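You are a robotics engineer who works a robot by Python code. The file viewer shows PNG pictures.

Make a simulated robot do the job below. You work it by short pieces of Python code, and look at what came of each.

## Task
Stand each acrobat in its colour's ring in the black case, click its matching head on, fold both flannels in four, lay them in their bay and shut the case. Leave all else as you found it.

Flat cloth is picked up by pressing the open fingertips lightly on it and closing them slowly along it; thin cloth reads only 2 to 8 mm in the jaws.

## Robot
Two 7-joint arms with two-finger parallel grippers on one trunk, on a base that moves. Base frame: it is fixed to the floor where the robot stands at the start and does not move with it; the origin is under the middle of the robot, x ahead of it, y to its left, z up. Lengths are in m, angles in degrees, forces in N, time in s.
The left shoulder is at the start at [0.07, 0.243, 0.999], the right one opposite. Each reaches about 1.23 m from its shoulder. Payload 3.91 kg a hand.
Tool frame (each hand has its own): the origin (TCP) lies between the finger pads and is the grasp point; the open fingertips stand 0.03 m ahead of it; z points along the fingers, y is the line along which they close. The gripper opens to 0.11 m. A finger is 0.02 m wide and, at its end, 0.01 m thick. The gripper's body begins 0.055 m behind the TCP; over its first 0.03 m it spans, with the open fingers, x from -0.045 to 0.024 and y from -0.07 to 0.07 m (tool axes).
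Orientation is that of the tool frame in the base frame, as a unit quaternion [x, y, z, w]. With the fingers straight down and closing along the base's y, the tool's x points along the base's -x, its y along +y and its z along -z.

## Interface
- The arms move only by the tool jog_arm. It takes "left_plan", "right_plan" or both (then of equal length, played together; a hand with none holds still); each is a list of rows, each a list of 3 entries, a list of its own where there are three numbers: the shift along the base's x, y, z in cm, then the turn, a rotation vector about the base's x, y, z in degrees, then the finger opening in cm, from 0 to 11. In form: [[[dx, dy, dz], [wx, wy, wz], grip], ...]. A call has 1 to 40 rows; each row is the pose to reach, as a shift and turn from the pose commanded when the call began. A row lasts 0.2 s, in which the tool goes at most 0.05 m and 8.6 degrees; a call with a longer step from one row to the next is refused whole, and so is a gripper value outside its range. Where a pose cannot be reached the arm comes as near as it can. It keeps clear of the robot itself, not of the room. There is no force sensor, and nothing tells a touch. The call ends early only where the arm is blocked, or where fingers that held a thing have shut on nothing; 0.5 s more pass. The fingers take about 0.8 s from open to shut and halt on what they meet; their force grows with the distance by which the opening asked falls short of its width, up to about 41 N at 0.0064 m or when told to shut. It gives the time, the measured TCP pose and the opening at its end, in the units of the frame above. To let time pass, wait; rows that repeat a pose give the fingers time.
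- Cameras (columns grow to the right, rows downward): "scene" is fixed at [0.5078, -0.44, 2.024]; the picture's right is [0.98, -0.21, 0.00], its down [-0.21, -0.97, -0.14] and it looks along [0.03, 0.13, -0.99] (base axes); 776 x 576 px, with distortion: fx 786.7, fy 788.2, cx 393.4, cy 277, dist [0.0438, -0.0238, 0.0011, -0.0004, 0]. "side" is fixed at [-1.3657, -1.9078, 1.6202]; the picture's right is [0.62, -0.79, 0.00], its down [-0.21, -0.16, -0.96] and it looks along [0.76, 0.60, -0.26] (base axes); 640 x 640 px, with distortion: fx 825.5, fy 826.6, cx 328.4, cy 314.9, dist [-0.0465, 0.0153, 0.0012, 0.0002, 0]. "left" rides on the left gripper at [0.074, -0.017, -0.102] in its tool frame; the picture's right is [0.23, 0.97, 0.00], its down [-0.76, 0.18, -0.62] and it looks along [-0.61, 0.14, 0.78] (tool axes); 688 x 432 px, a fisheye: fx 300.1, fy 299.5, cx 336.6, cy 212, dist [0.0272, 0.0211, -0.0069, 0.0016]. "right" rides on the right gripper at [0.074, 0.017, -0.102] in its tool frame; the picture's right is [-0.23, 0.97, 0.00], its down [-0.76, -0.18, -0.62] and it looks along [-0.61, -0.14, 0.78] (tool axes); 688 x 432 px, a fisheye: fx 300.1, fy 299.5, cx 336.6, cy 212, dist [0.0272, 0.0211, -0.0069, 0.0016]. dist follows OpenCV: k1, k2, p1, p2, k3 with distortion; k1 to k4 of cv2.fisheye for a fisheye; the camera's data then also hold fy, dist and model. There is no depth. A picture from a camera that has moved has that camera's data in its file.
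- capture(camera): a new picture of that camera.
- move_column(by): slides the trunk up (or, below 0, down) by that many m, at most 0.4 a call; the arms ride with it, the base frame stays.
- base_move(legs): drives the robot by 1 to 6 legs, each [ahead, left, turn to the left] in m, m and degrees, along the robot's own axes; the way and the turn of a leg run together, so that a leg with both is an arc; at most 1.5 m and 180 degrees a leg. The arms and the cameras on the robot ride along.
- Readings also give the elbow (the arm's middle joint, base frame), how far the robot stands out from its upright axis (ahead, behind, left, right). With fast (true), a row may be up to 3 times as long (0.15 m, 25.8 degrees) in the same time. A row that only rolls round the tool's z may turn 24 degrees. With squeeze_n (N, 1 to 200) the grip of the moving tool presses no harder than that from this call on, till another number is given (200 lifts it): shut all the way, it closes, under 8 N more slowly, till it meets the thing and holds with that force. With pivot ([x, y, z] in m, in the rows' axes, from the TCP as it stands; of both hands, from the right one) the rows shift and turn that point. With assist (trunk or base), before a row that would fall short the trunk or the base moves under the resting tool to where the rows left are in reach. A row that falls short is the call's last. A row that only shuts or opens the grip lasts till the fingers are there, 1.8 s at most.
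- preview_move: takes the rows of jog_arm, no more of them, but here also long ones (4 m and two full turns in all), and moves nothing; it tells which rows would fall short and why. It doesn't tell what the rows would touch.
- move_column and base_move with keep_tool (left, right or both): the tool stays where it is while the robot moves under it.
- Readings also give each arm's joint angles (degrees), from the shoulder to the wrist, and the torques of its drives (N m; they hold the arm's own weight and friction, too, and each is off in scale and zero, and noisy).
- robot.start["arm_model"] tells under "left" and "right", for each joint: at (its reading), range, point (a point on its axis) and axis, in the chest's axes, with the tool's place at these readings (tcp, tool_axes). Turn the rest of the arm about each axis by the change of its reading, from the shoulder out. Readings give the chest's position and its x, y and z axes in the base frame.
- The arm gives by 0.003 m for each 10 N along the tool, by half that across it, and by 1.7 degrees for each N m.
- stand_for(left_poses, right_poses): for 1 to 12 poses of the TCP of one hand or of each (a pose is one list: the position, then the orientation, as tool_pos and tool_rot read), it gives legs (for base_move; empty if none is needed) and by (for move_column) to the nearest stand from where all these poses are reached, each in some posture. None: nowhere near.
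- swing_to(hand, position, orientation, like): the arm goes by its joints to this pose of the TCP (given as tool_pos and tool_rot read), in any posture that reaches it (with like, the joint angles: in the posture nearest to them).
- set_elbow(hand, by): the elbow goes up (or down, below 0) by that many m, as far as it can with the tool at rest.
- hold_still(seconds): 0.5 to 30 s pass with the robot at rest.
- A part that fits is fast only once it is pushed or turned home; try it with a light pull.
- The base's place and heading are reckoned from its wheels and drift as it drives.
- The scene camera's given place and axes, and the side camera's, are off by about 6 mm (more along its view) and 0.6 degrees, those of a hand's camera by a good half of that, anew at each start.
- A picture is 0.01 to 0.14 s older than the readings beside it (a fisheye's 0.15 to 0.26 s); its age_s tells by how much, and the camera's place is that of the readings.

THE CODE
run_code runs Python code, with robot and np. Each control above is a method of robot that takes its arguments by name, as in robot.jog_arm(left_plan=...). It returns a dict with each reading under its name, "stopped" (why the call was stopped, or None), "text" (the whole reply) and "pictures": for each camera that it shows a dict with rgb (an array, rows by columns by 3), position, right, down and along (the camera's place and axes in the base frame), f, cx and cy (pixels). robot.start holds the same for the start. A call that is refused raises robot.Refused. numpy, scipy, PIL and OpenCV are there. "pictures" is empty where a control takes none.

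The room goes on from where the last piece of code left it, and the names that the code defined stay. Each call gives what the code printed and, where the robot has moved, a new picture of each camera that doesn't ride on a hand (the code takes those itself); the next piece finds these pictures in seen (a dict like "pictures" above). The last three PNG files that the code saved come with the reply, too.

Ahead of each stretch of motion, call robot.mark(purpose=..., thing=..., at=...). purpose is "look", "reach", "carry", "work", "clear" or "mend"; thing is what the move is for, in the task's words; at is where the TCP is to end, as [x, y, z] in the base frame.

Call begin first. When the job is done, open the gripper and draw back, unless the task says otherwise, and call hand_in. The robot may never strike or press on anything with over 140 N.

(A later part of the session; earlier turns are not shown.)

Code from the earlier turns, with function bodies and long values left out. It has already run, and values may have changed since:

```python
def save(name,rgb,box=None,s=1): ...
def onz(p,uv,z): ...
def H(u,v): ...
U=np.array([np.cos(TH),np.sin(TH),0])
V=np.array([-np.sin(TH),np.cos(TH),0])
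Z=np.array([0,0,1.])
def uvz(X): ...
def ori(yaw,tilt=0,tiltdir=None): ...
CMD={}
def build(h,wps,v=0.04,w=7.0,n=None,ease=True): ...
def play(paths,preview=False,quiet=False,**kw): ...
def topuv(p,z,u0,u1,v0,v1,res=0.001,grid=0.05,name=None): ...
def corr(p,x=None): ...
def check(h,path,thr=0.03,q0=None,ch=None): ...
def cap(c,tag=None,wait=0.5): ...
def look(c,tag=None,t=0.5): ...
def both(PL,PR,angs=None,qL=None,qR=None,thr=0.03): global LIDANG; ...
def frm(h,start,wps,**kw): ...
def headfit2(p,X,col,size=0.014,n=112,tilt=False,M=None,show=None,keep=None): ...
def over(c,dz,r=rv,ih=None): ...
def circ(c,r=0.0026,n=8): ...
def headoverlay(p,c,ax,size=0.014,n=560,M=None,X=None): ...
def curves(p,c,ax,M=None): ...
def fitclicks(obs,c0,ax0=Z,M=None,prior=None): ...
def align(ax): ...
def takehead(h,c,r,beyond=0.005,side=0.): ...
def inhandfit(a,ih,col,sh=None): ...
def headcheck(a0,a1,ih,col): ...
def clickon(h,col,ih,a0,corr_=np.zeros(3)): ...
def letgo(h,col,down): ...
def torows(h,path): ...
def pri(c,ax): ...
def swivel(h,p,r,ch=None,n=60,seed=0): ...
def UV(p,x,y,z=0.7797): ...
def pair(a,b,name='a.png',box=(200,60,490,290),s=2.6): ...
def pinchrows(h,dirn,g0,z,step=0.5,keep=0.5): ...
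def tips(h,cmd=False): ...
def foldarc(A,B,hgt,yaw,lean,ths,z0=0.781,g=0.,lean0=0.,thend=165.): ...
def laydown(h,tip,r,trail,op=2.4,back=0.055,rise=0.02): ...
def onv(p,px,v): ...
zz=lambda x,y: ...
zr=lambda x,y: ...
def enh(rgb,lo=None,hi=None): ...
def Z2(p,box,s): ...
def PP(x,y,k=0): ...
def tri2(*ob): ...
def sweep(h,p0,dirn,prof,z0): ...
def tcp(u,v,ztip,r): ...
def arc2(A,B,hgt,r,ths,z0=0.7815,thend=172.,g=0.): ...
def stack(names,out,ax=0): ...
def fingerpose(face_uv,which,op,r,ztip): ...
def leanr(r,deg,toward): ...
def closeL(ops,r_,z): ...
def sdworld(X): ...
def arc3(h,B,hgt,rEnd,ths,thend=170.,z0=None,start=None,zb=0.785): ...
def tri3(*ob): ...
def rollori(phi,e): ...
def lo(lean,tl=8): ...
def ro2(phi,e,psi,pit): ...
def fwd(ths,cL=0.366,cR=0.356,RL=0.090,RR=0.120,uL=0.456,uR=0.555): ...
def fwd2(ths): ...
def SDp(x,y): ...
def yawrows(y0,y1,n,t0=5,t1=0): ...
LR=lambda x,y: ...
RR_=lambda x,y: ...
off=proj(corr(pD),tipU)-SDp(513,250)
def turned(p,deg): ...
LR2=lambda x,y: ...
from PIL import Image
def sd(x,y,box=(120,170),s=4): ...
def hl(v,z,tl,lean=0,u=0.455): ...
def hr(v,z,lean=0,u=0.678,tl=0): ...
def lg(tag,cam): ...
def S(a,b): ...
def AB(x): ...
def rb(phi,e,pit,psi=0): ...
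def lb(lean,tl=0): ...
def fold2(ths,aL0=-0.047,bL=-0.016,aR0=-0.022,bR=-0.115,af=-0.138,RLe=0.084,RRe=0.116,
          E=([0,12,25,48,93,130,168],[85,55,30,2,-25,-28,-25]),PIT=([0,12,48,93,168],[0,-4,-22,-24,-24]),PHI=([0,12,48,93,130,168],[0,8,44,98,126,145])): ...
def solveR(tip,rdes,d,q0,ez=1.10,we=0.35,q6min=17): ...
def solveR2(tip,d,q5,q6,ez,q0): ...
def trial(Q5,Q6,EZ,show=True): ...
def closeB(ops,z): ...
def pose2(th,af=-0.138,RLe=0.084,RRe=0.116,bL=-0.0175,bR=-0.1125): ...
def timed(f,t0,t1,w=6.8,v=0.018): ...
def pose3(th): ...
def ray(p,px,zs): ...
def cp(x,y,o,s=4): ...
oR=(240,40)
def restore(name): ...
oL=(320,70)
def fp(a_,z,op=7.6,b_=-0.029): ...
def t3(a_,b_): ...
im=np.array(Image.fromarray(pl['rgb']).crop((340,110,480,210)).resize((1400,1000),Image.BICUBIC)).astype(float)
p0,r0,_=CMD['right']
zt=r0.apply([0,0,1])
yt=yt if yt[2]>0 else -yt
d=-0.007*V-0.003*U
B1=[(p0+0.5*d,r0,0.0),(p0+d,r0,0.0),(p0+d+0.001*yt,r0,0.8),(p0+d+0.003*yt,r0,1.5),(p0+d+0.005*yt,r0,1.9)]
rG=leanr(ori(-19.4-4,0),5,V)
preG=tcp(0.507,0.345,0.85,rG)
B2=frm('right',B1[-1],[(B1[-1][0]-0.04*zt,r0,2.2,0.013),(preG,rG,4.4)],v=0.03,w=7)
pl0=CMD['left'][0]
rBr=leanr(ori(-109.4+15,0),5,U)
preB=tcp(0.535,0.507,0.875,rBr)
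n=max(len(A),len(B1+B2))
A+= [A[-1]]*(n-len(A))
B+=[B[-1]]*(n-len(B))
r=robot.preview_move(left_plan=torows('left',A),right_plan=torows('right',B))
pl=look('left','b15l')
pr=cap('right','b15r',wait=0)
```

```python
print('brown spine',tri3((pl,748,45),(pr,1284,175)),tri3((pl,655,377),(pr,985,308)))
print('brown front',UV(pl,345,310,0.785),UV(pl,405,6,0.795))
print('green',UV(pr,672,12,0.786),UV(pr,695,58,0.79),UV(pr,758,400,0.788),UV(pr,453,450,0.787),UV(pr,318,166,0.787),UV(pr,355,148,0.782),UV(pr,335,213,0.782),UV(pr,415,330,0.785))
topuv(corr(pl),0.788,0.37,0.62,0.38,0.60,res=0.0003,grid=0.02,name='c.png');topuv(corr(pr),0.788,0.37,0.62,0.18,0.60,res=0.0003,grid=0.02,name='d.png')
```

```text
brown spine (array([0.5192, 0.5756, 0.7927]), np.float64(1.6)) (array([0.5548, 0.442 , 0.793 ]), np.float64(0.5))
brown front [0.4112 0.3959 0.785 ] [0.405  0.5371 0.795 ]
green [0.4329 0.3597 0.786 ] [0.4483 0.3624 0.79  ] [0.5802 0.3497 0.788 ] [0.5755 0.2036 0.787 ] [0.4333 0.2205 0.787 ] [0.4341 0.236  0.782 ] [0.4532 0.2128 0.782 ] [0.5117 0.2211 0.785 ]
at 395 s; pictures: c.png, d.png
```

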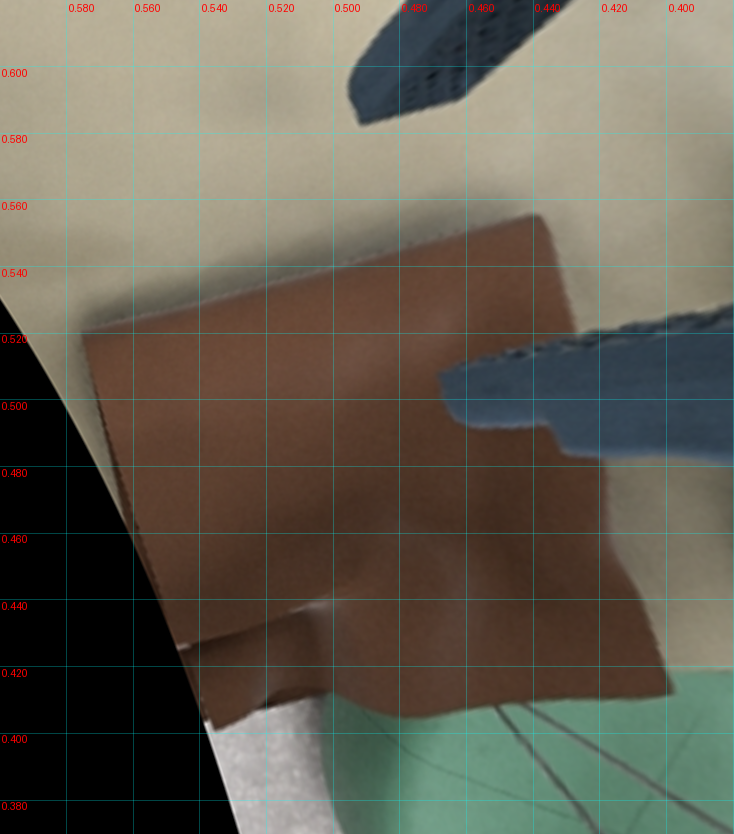

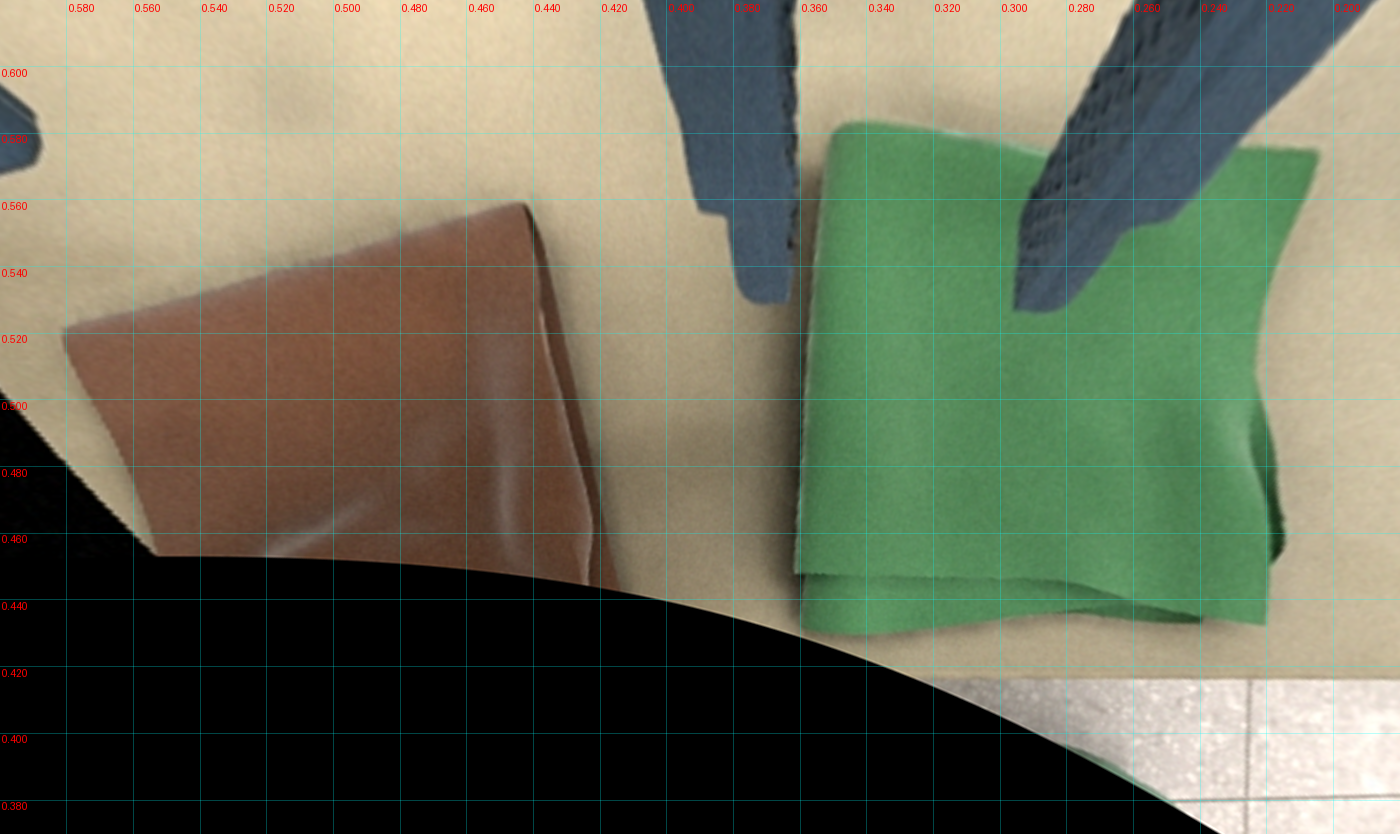

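```python
rG=leanr(ori(-19.4-4.2,0),4,V);nG=np.sin(np.radians(4.2))*U+np.cos(np.radians(4.2))*V
pG0=fingerpose((0.507,0.326),-nG,4.3,rG,0.7822)
b=build('right',[(pG0+0.02*Z,rG,4.3,0.025),(pG0,rG,4.3,0.007)])
b2_=[(pG0-nG*(4.3-g)/100*0.35+Z*0.0008*(4.3-g)/4.3,rG,g) for g in(3.8,3.3,2.8,2.3,1.8,1.3,0.7,0,0)]
both([tuple(CMD['left'])],b+b2_,thr=0.03)
robot.mark(purpose='reach',thing='green flannel',at=[float(x) for x in pG0])
play({'right':b})
pr=look('right','c1r');save('b.png',pr['rgb'],(100,0,500,280),3)
```

```text
15 rows ik err 0.0001 [  26.   41.  -38.  105.   50. -104.  -55.] [  87.   -1. -134.   94.  -96.   50.  -59.] elbows [0.0778 0.6489 1.0345] [0.6451 0.0148 1.3486] {'r:fing/table': (0.0, 5), 'arms': (0.03, 1)}
right pos [0.5957, 0.1608, 0.812] uvz [0.5085 0.3495 0.812 ] err mm [-0.1  0.1  1.4] deg [-0.4  0.1 -0.1] grip 0.0426
   q [82.5, 1.5, -127.2, 92.3, -99.3, 57.2, -60.2] elbow uvz [ 0.6451 -0.0135  1.311 ] tau [32.96, -4.96, 12.59, 1.08, -0.17, -0.4, 0.1]
at 397 s; pictures: scene, side, b.png
```

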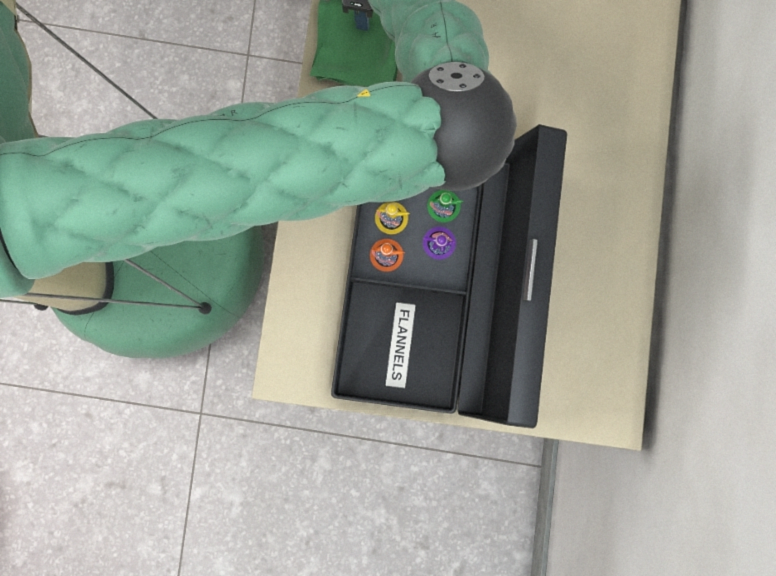

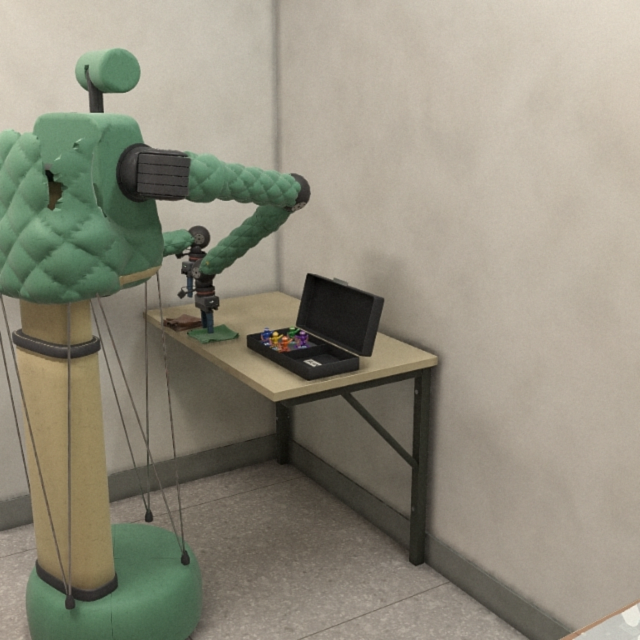

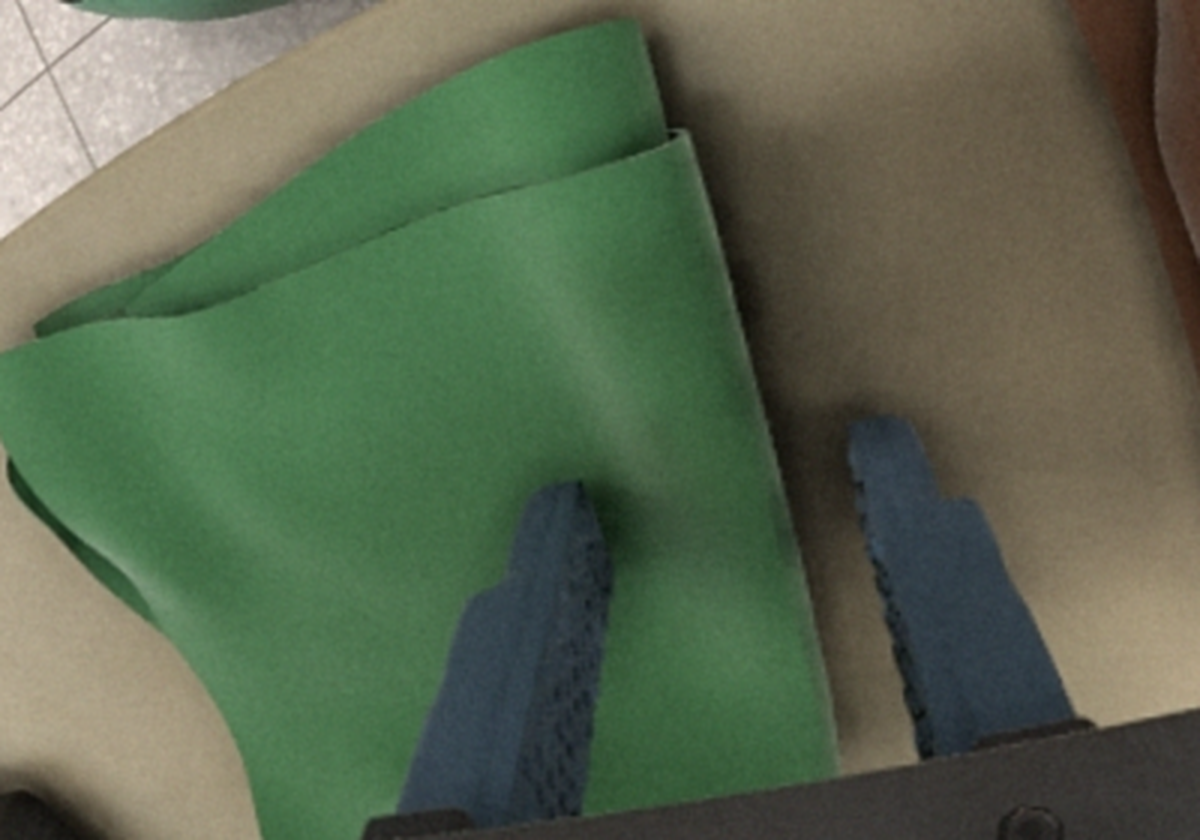

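```python
play({'right':b2_})
pr=look('right','c2r');save('b.png',pr['rgb'],(100,0,500,280),3);save('a.png',cap('side',wait=0)['rgb'],(165,285,255,355),10)
```

```text
right pos [0.5894, 0.1479, 0.8135] uvz [0.5068 0.3353 0.8135] err mm [-0.4  1.   2.1] deg [-0.3  0.1 -0.1] grip 0.0086
   q [82.9, 2.6, -127.6, 94.3, -100.4, 56.9, -59.2] elbow uvz [ 0.6497 -0.0235  1.315 ] tau [31.84, -2.21, 10.82, 0.86, -0.12, 0.12, 0.21]
at 399 s; pictures: scene, side, b.png, a.png
```

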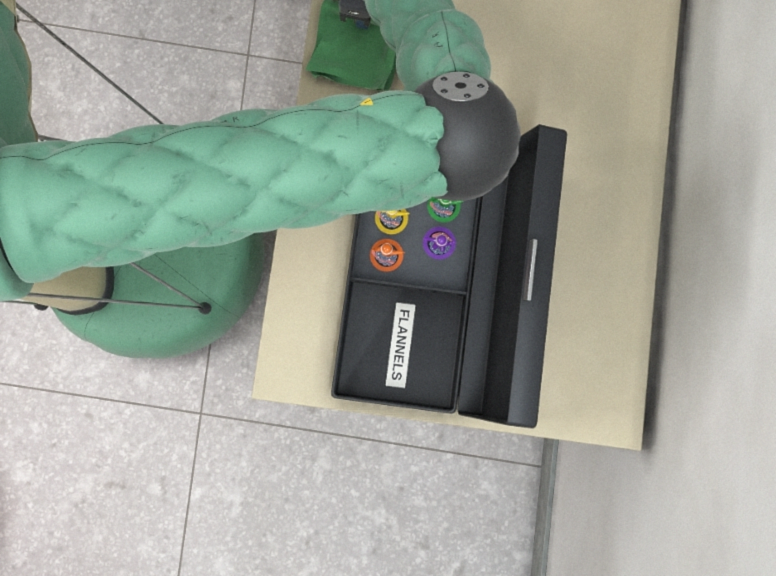

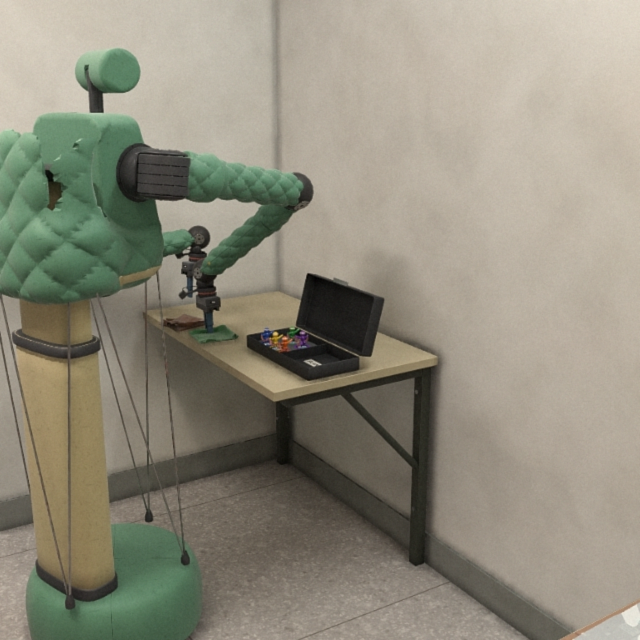

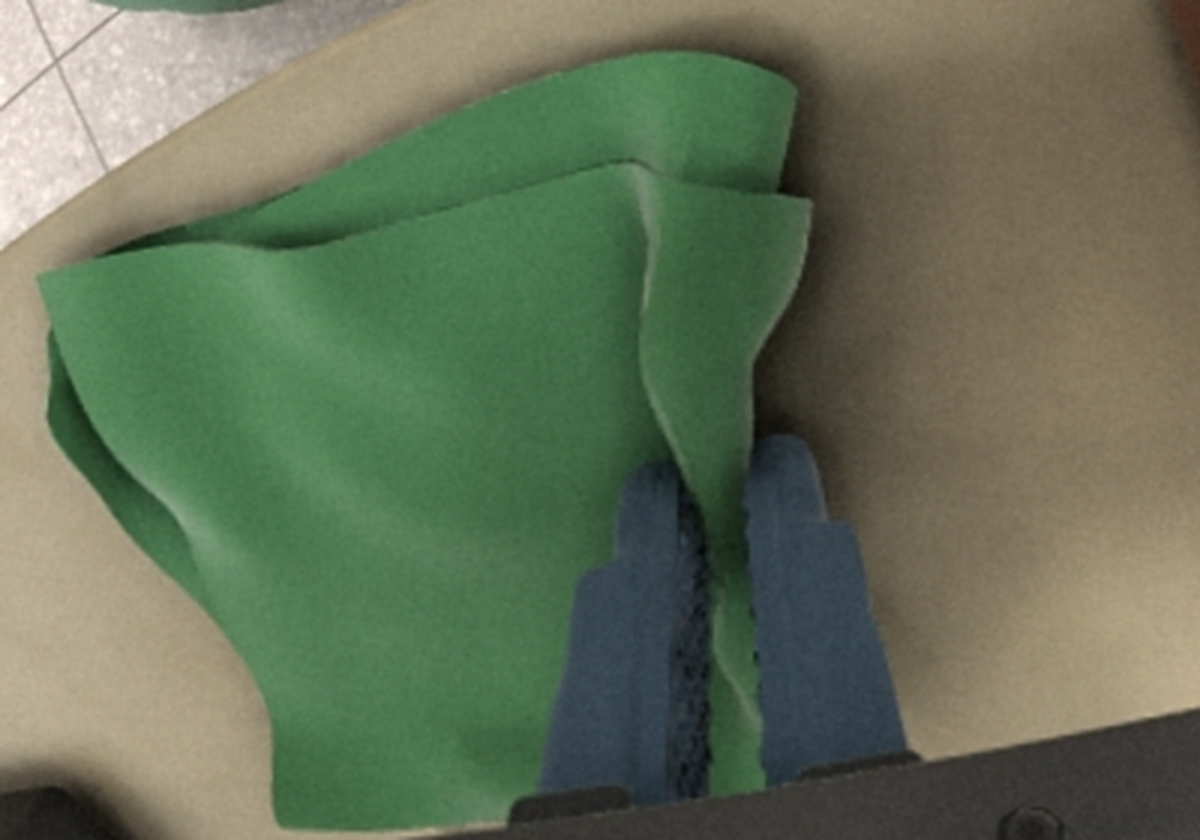

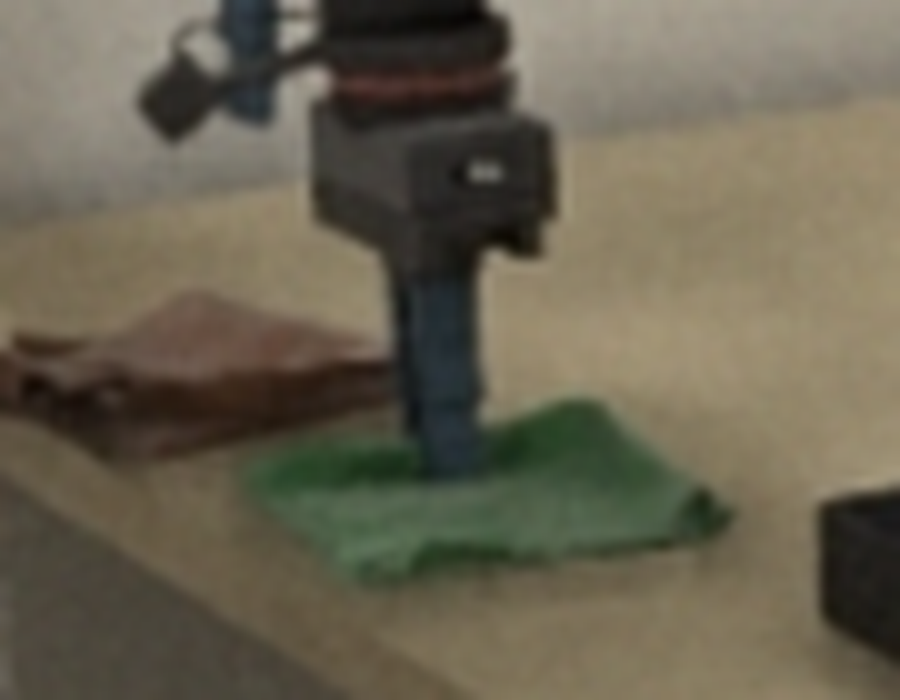

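```python
rC=ori(-19.4,0);t0=uvz(tips('right',True))
wp=[(tcp(0.508,0.325,0.82,rG),rG,0.,0.014),(tcp(0.515,0.29,0.885,rC),rC,0.,0.02),(tcp(0.535,0.245,0.965,rC),rC,0.,0.025)]
b=build('right',wp);both([tuple(CMD['left'])],b,thr=0.03)
robot.mark(purpose='carry',thing='green flannel',at=[float(x) for x in tcp(0.634,-0.148,0.797,rC)])
play({'right':b})
pr=cap('right','c3r',wait=0.8);pd=cap('side',wait=0);pl=cap('left','c3l',wait=0)
save('b.png',pr['rgb'],None,2);save('a.png',pd['rgb'],(165,250,275,355),9);save('c.png',pl['rgb'],None,2)
```

```text
12 rows ik err 0.0002 [  26.   41.  -38.  105.   50. -105.  -55.] [  98.   18. -124.  115.  -97.   58.  -64.] elbows [0.0779 0.6488 1.0334] [ 0.6865 -0.1482  1.4552] {'r:fing/table': (0.009, 0), 'arms': (0.045, 0)}
right pos [0.585, 0.0535, 0.995] uvz [0.534  0.2448 0.995 ] err mm [-1.   0.1  0. ] deg [-0.6 -0.  -0.6] grip 0.0034
   q [98.2, 17.0, -123.7, 115.2, -97.0, 59.0, -62.2] elbow uvz [ 0.6835 -0.1526  1.456 ] tau [33.0, -1.76, 13.84, -0.29, -0.27, -0.07, 0.07]
at 403 s; pictures: scene, side, b.png, a.png, c.png
```

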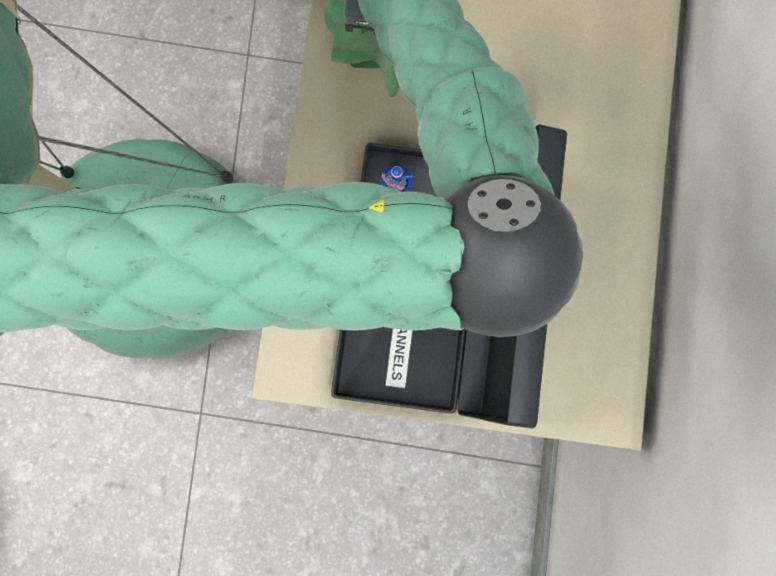

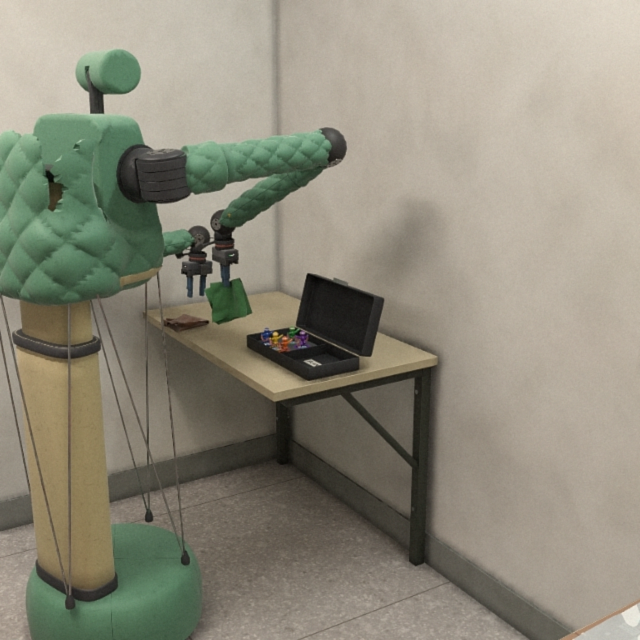

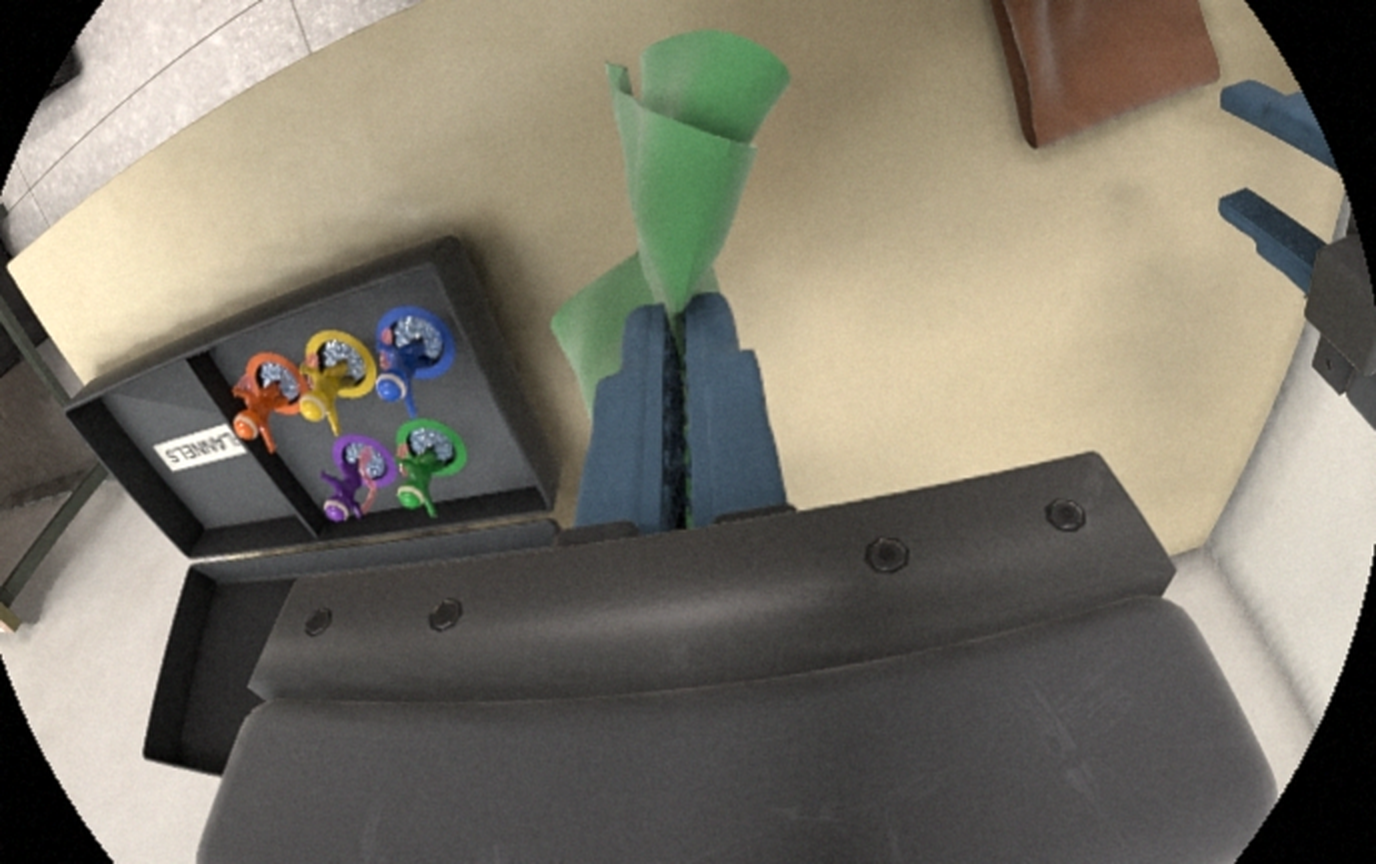

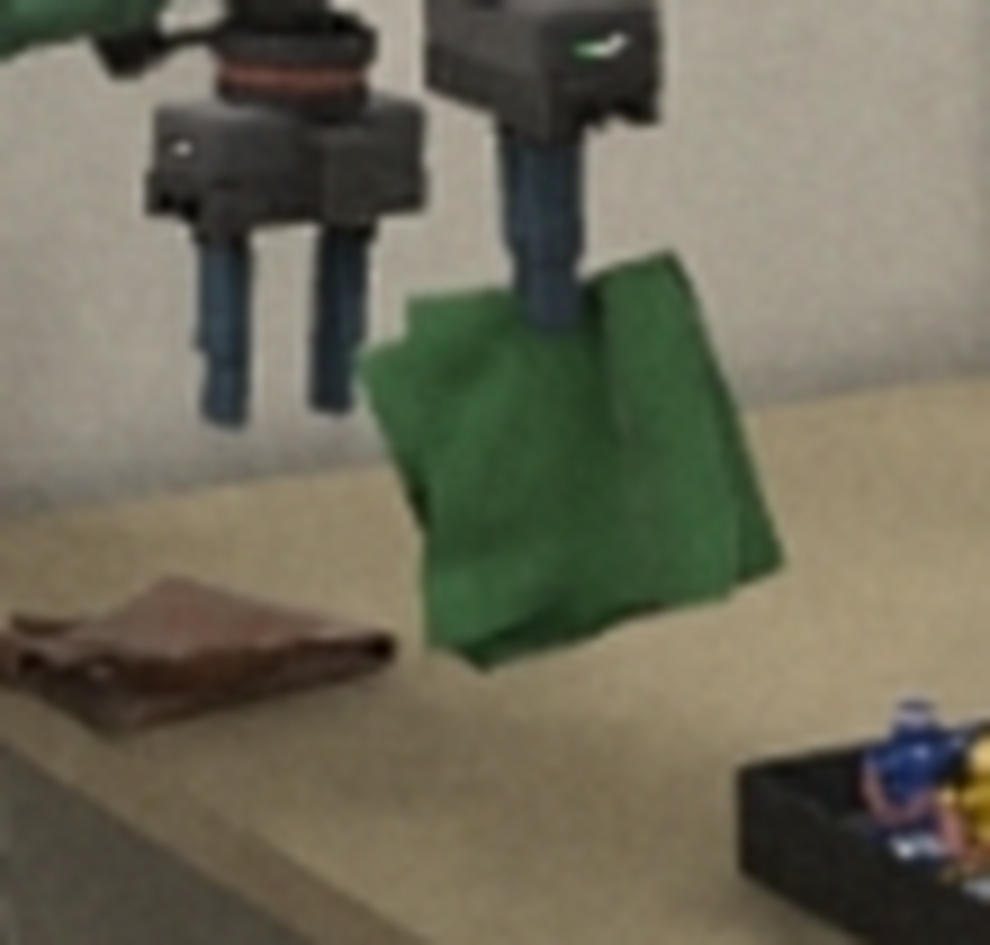

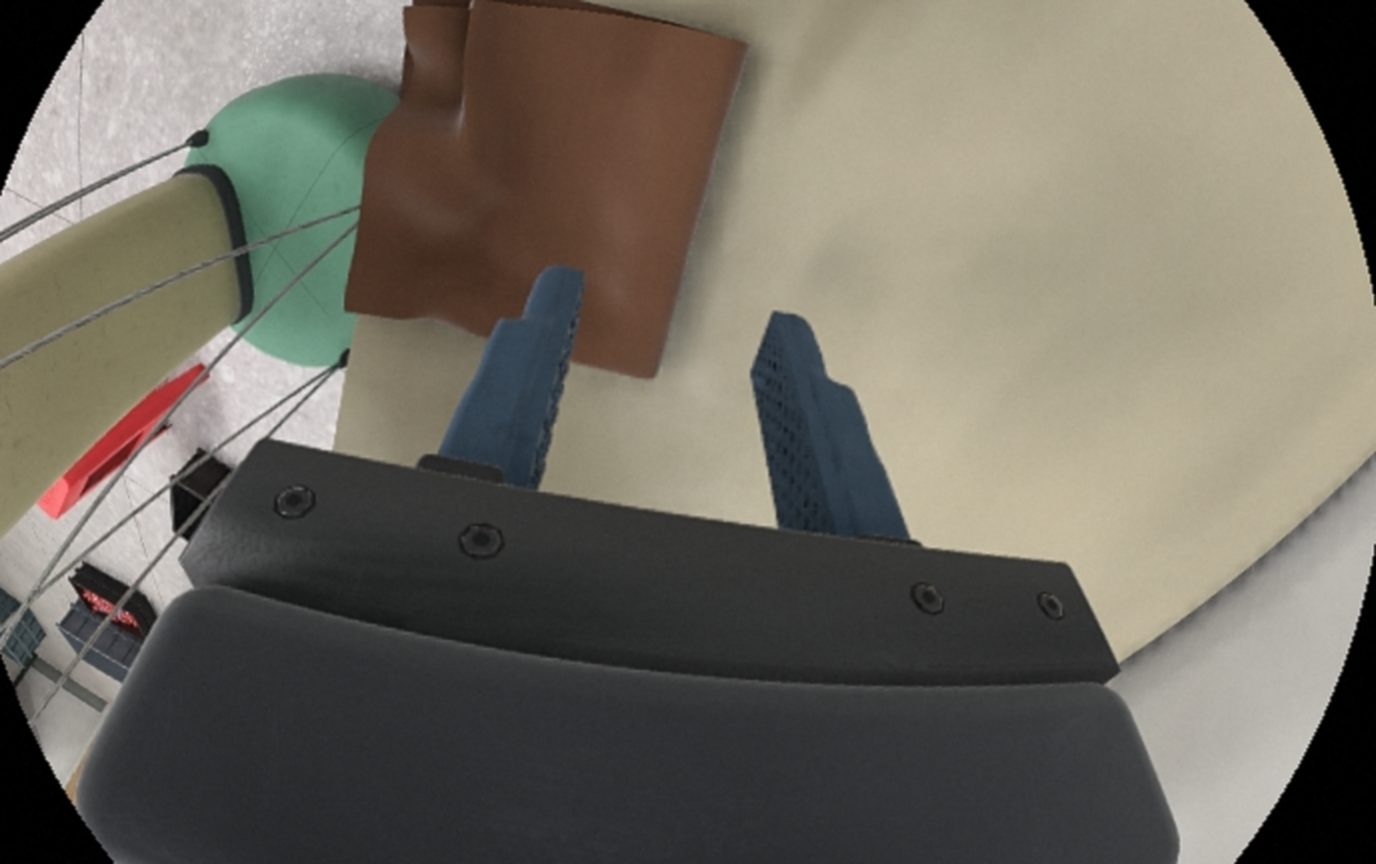

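```python
def ts(px,sx,p=None,box=(165,250),s=9):
    X,e=tri2((p or pr,H(*px)),(pd,sd(*sx,box,s)+off));return np.round(X-uvz(tips('right')),3).tolist(),float(e)
print('near bottom a',ts((607,65),(485,668)),ts((627,68),(430,645)),ts((607,65),(430,645)))
print('top crease corner',ts((552,325),(735,595)),ts((552,325),(782,568)))
print('outer spine near',ts((755,148),(408,298)),'inner spine near',ts((790,75),(360,362)))
sc=seen['scene']|{'cam':'scene'}
Image.fromarray(Z2(pr,(260,0,420,230),5)).save('a.png');save('b.png',sc['rgb'],(300,0,440,120),8)
def onv(p,px,v):
    q=corr(p);d=ray(q,px);o=np.array(q['position']);t=(v-o@V)/(d@V);return uvz(o+t*d)
for n_,x in dict(topfar=(670,252),botfar1=(782,568),botfar2=(735,595),low=(485,668),nb=(430,645),tn=(408,298),ti=(360,362),tip=(548,335)).items(): print(n_,np.round(onv(pd,sd(*x,(165,250),9)+off,0.245)-uvz(tips('right')),3))
```

```text
near bottom a ([-0.05, -0.019, -0.122], 12.3) ([-0.056, -0.007, -0.114], 0.8) ([-0.06, -0.014, -0.112], 0.9)
top crease corner ([0.041, -0.067, -0.096], 3.2) ([0.05, -0.07, -0.092], 14.6)
outer spine near ([-0.045, 0.025, 0.013], 0.3) inner spine near ([-0.057, 0.04, -0.013], 5.1)
topfar [0.054 0.001 0.024]
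botfar1 [ 0.098  0.001 -0.108]
botfar2 [ 0.078  0.001 -0.116]
low [-0.03   0.001 -0.129]
nb [-0.052  0.001 -0.116]
tn [-0.056  0.001  0.02 ]
ti [-0.077  0.001 -0.002]
tip [ 0.001  0.001 -0.002]
at 403 s; pictures: a.png, b.png
```

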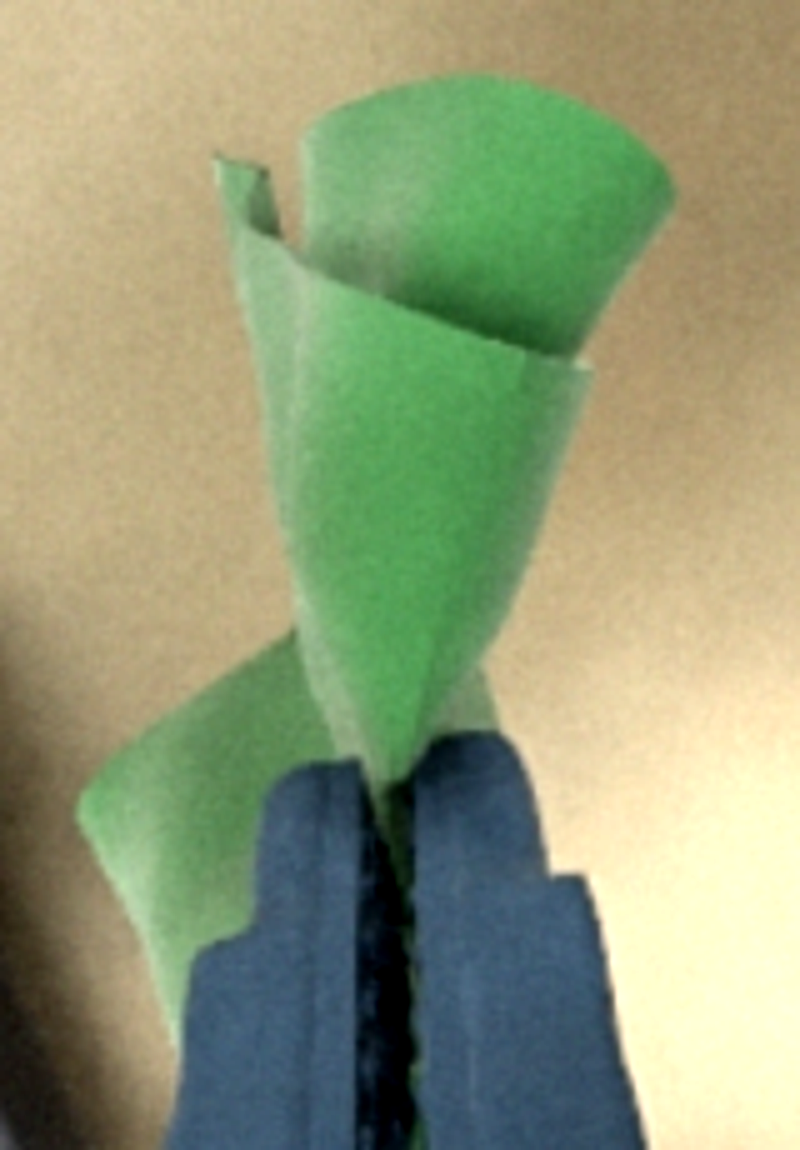

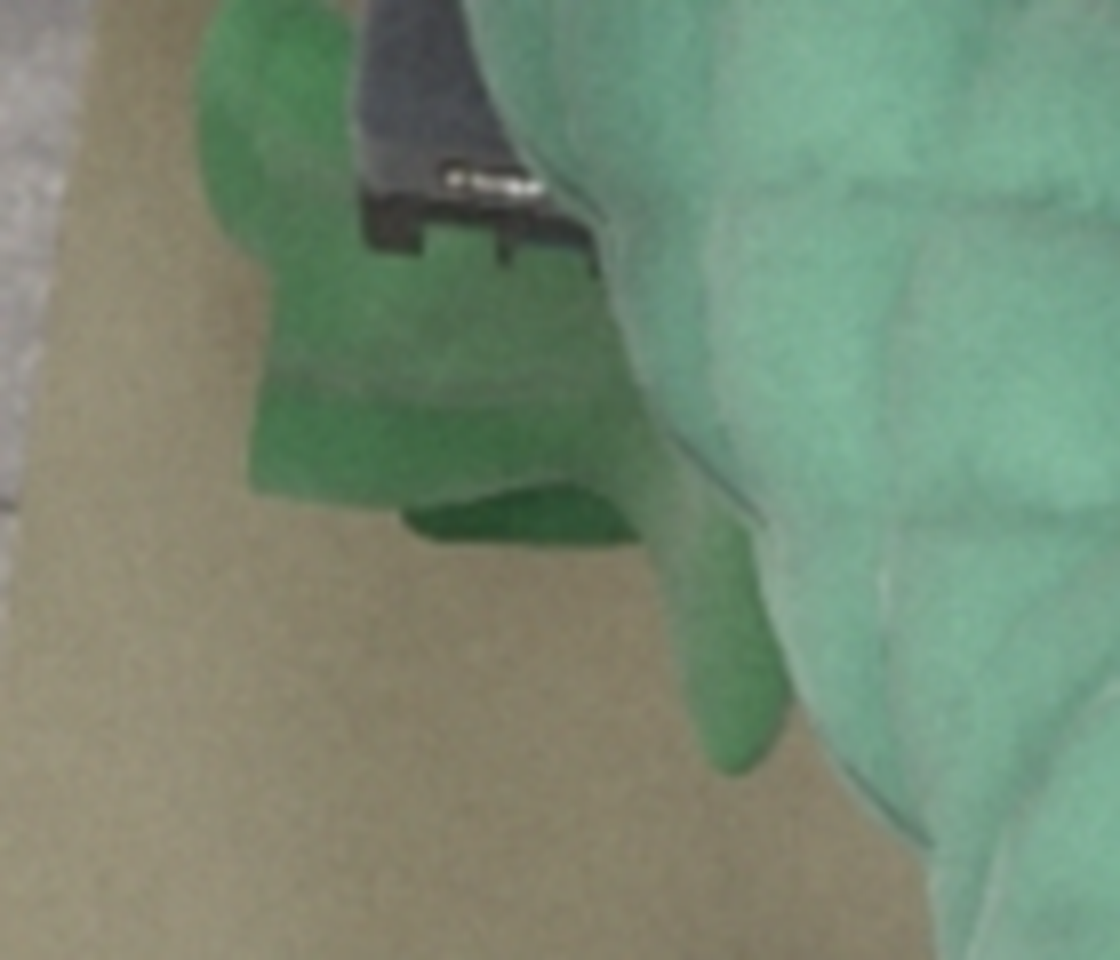

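```python
wp=[(tcp(0.575,0.15,1.012,rC),rC,0.),(tcp(0.622,-0.07,1.018,rC),rC,0.),(tcp(0.633,-0.19,0.99,rC),rC,0.,0.03),(tcp(0.633,-0.243,0.935,rC),rC,0.,0.018)]
b=build('right',wp,v=0.035)
lay=[(tcp(0.633,v,z,rC),rC,0.) for v,z in [(-0.25,0.922),(-0.248,0.910),(-0.237,0.898),(-0.222,0.885),(-0.205,0.868),(-0.187,0.850),(-0.169,0.832),(-0.153,0.817),(-0.141,0.807),(-0.136,0.802)]]
q=check('right',b,thr=0.06);check('right',lay,thr=0.06,q0=q)
r=robot.preview_move(right_plan=torows('right',b+lay));print(r['text'],len(b))
```

```text
right 20 rows; ik err 0.0001 end q [ 111.   74. -147.  125. -108.   57. -107.] elbow [ 0.4783 -0.6269  1.4367] {}
right 10 rows; ik err 0.0002 end q [  92.   53. -141.  116. -116.   45.  -88.] elbow [ 0.6112 -0.4806  1.3845] {'fing/case': (0.015, 9), 'fing/table': (0.024, 9), 'fing/figs': (0.019, 9), 'body/figs': (0.031, 9)}
every row is in reach 20
at 403 s; pictures: scene, side
```

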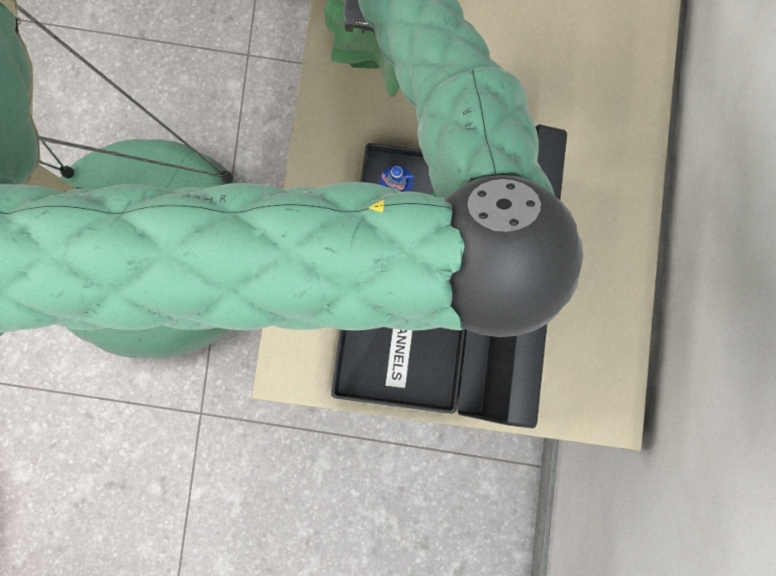

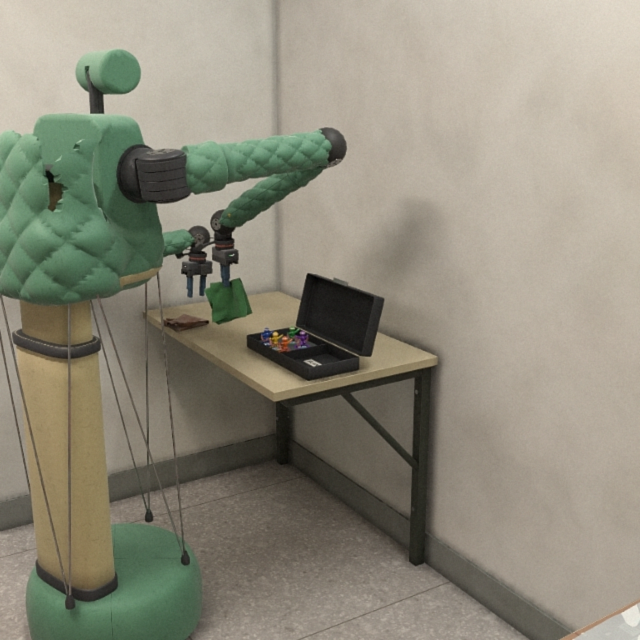

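```python
play({'right':b})
pr=cap('right','c4r',wait=0.8);pd=cap('side',wait=0)
save('b.png',pr['rgb'],None,2);save('a.png',pd['rgb'],(260,280,400,400),8)
```

```text
right pos [0.5164, -0.4391, 0.9657] uvz [ 0.6329 -0.2426  0.9657] err mm [0.1 0.4 0.7] deg [ 0.   0.  -0.1] grip 0.0034
   q [90.8, 78.8, -122.7, 126.2, -110.5, 64.4, -108.4] elbow uvz [ 0.4491 -0.655   1.386 ] tau [16.34, -1.89, 12.73, 4.51, -0.09, -0.13, 0.1]
at 409 s; pictures: scene, side, b.png, a.png
```

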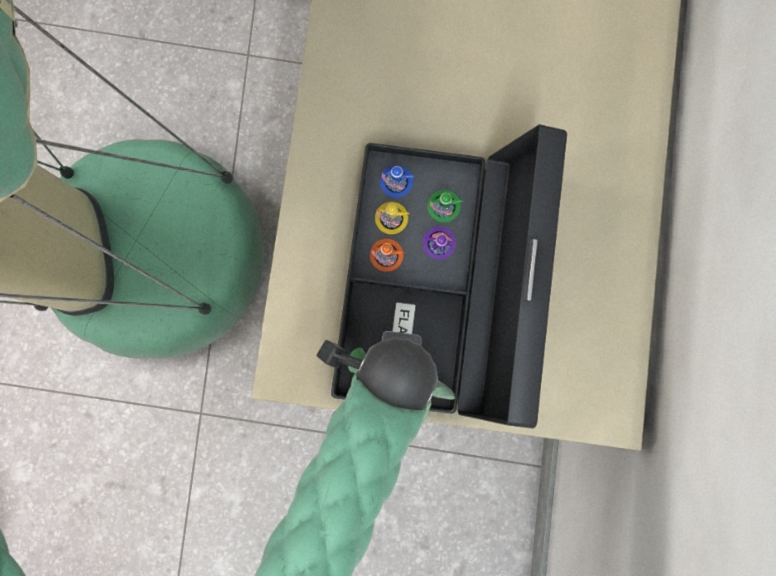

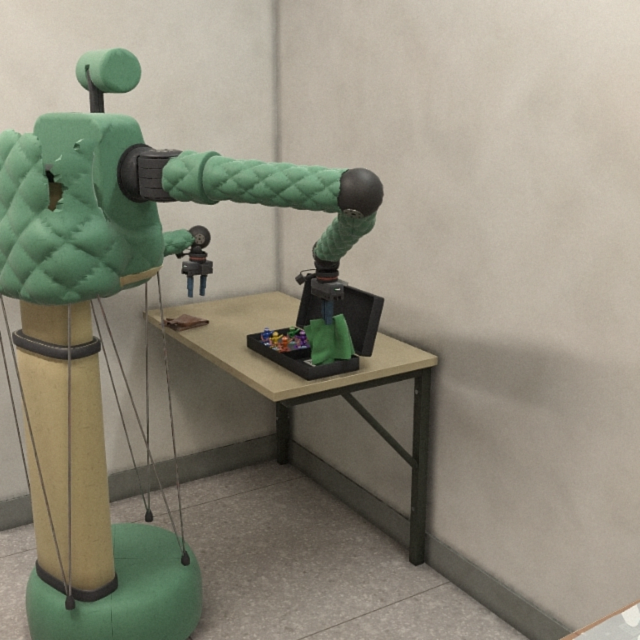

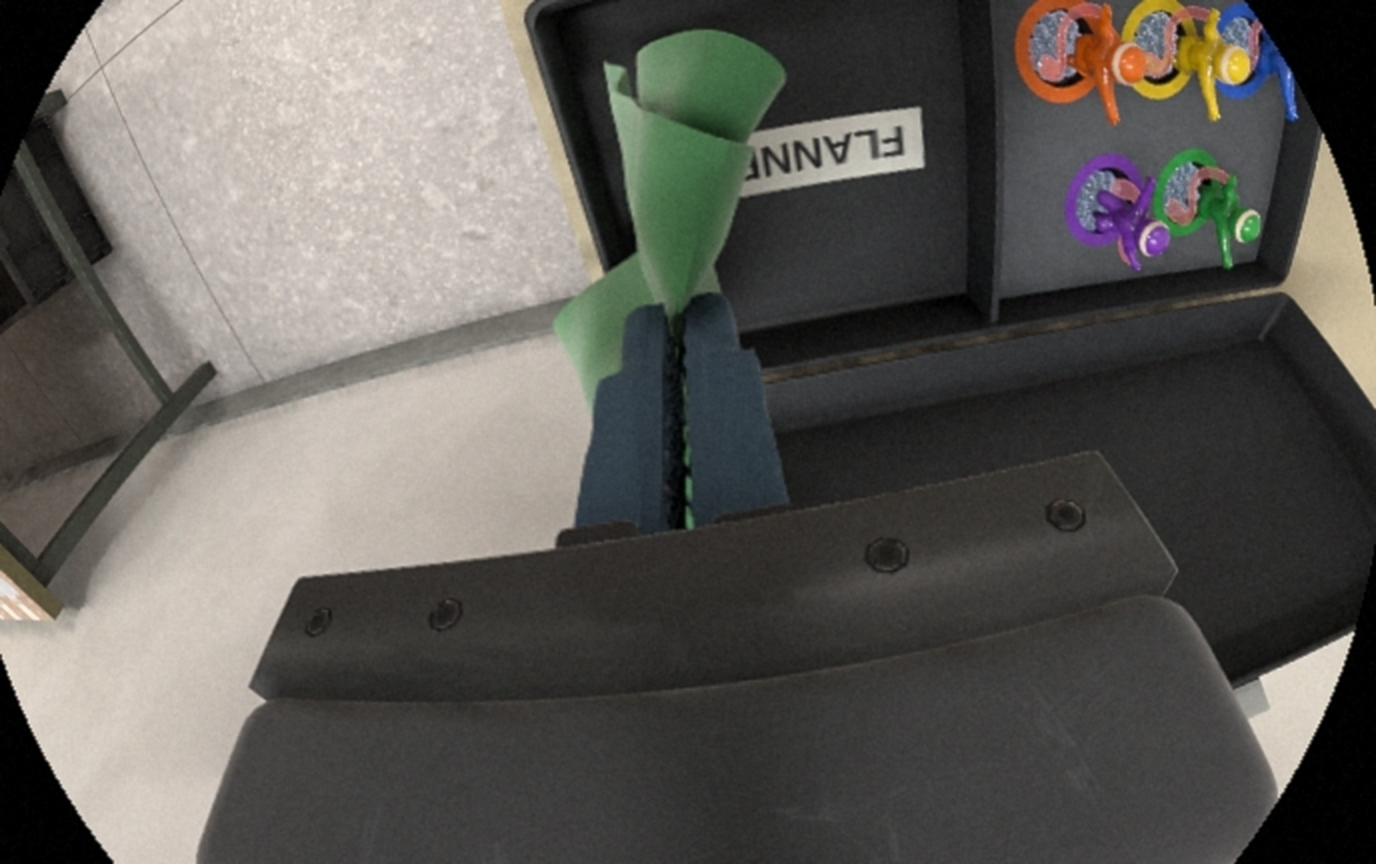

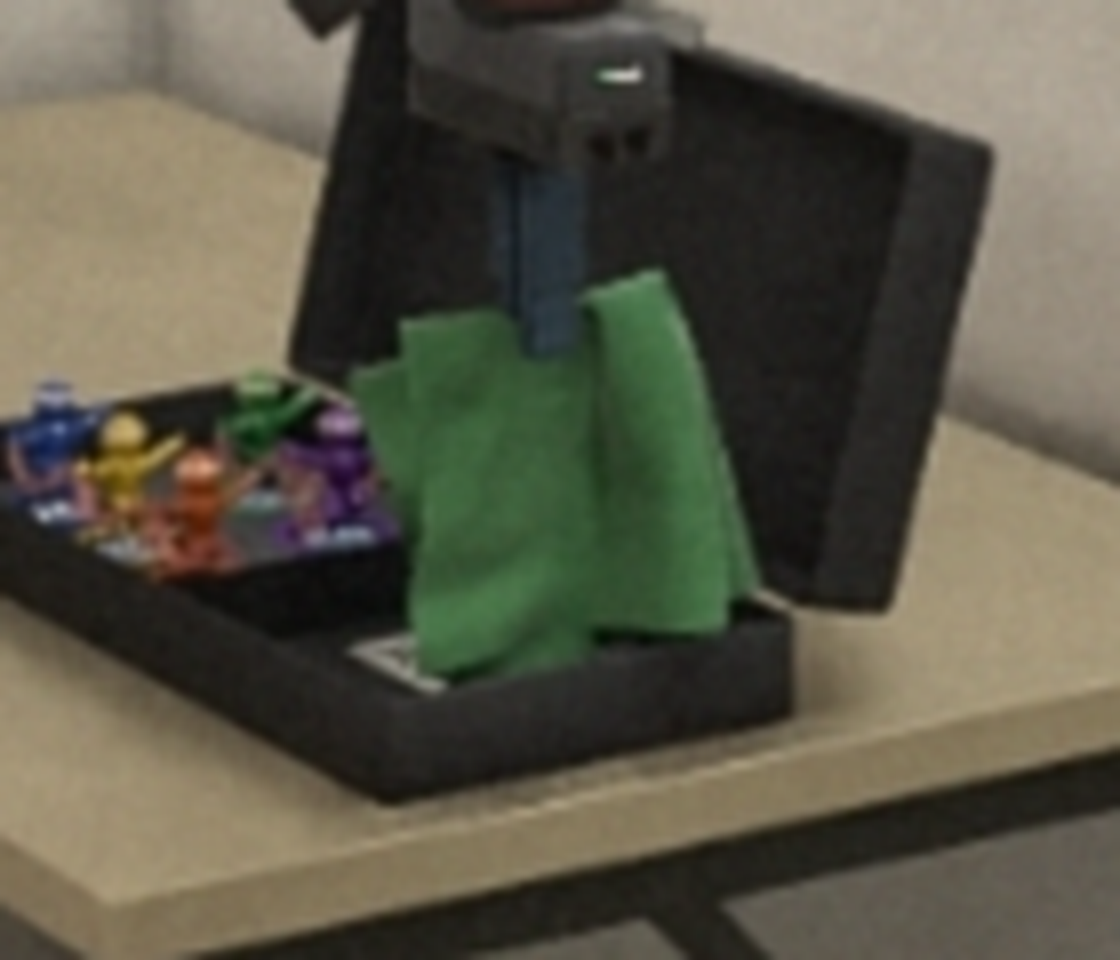

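```python
sc=seen['scene']|{'cam':'scene'}
print(tri2((sc,(454,393)),(pd,sd(755,595,(260,280),8)+off)))
lay=[(tcp(u,v,z,rC),rC,0.) for u,v,z in [(0.632,-0.244,0.929),(0.630,-0.244,0.919),(0.629,-0.239,0.908),(0.629,-0.228,0.896),(0.629,-0.214,0.882),(0.629,-0.199,0.867),(0.630,-0.184,0.852),(0.630,-0.170,0.838),(0.631,-0.160,0.828),(0.631,-0.155,0.823)]]
check('right',lay,thr=0.03)
play({'right':lay})
pr=cap('right','c5r',wait=0.8);pd=cap('side',wait=0)
save('b.png',pr['rgb'],None,2);save('a.png',pd['rgb'],(260,300,400,400),8);save('c.png',cap('scene',wait=0)['rgb'],(310,240,490,430),5)
```

```text
(array([ 0.7251, -0.2528,  0.8257]), np.float64(1.2))
right 10 rows; ik err 0.0002 end q [  81.   62. -124.  117. -117.   56.  -96.] elbow [ 0.5583 -0.5517  1.3395] {}
right pos [0.5432, -0.3551, 0.8534] uvz [ 0.6303 -0.1545  0.8534] err mm [-0.5  0.7  0.4] deg [ 0.   0.  -0.1] grip 0.0034
   q [80.5, 63.1, -123.6, 118.7, -118.1, 56.5, -94.8] elbow uvz [ 0.5521 -0.5594  1.338 ] tau [21.84, 4.86, 11.56, 5.12, -0.22, -0.21, 0.09]
at 412 s; pictures: scene, side, b.png, a.png, c.png
```

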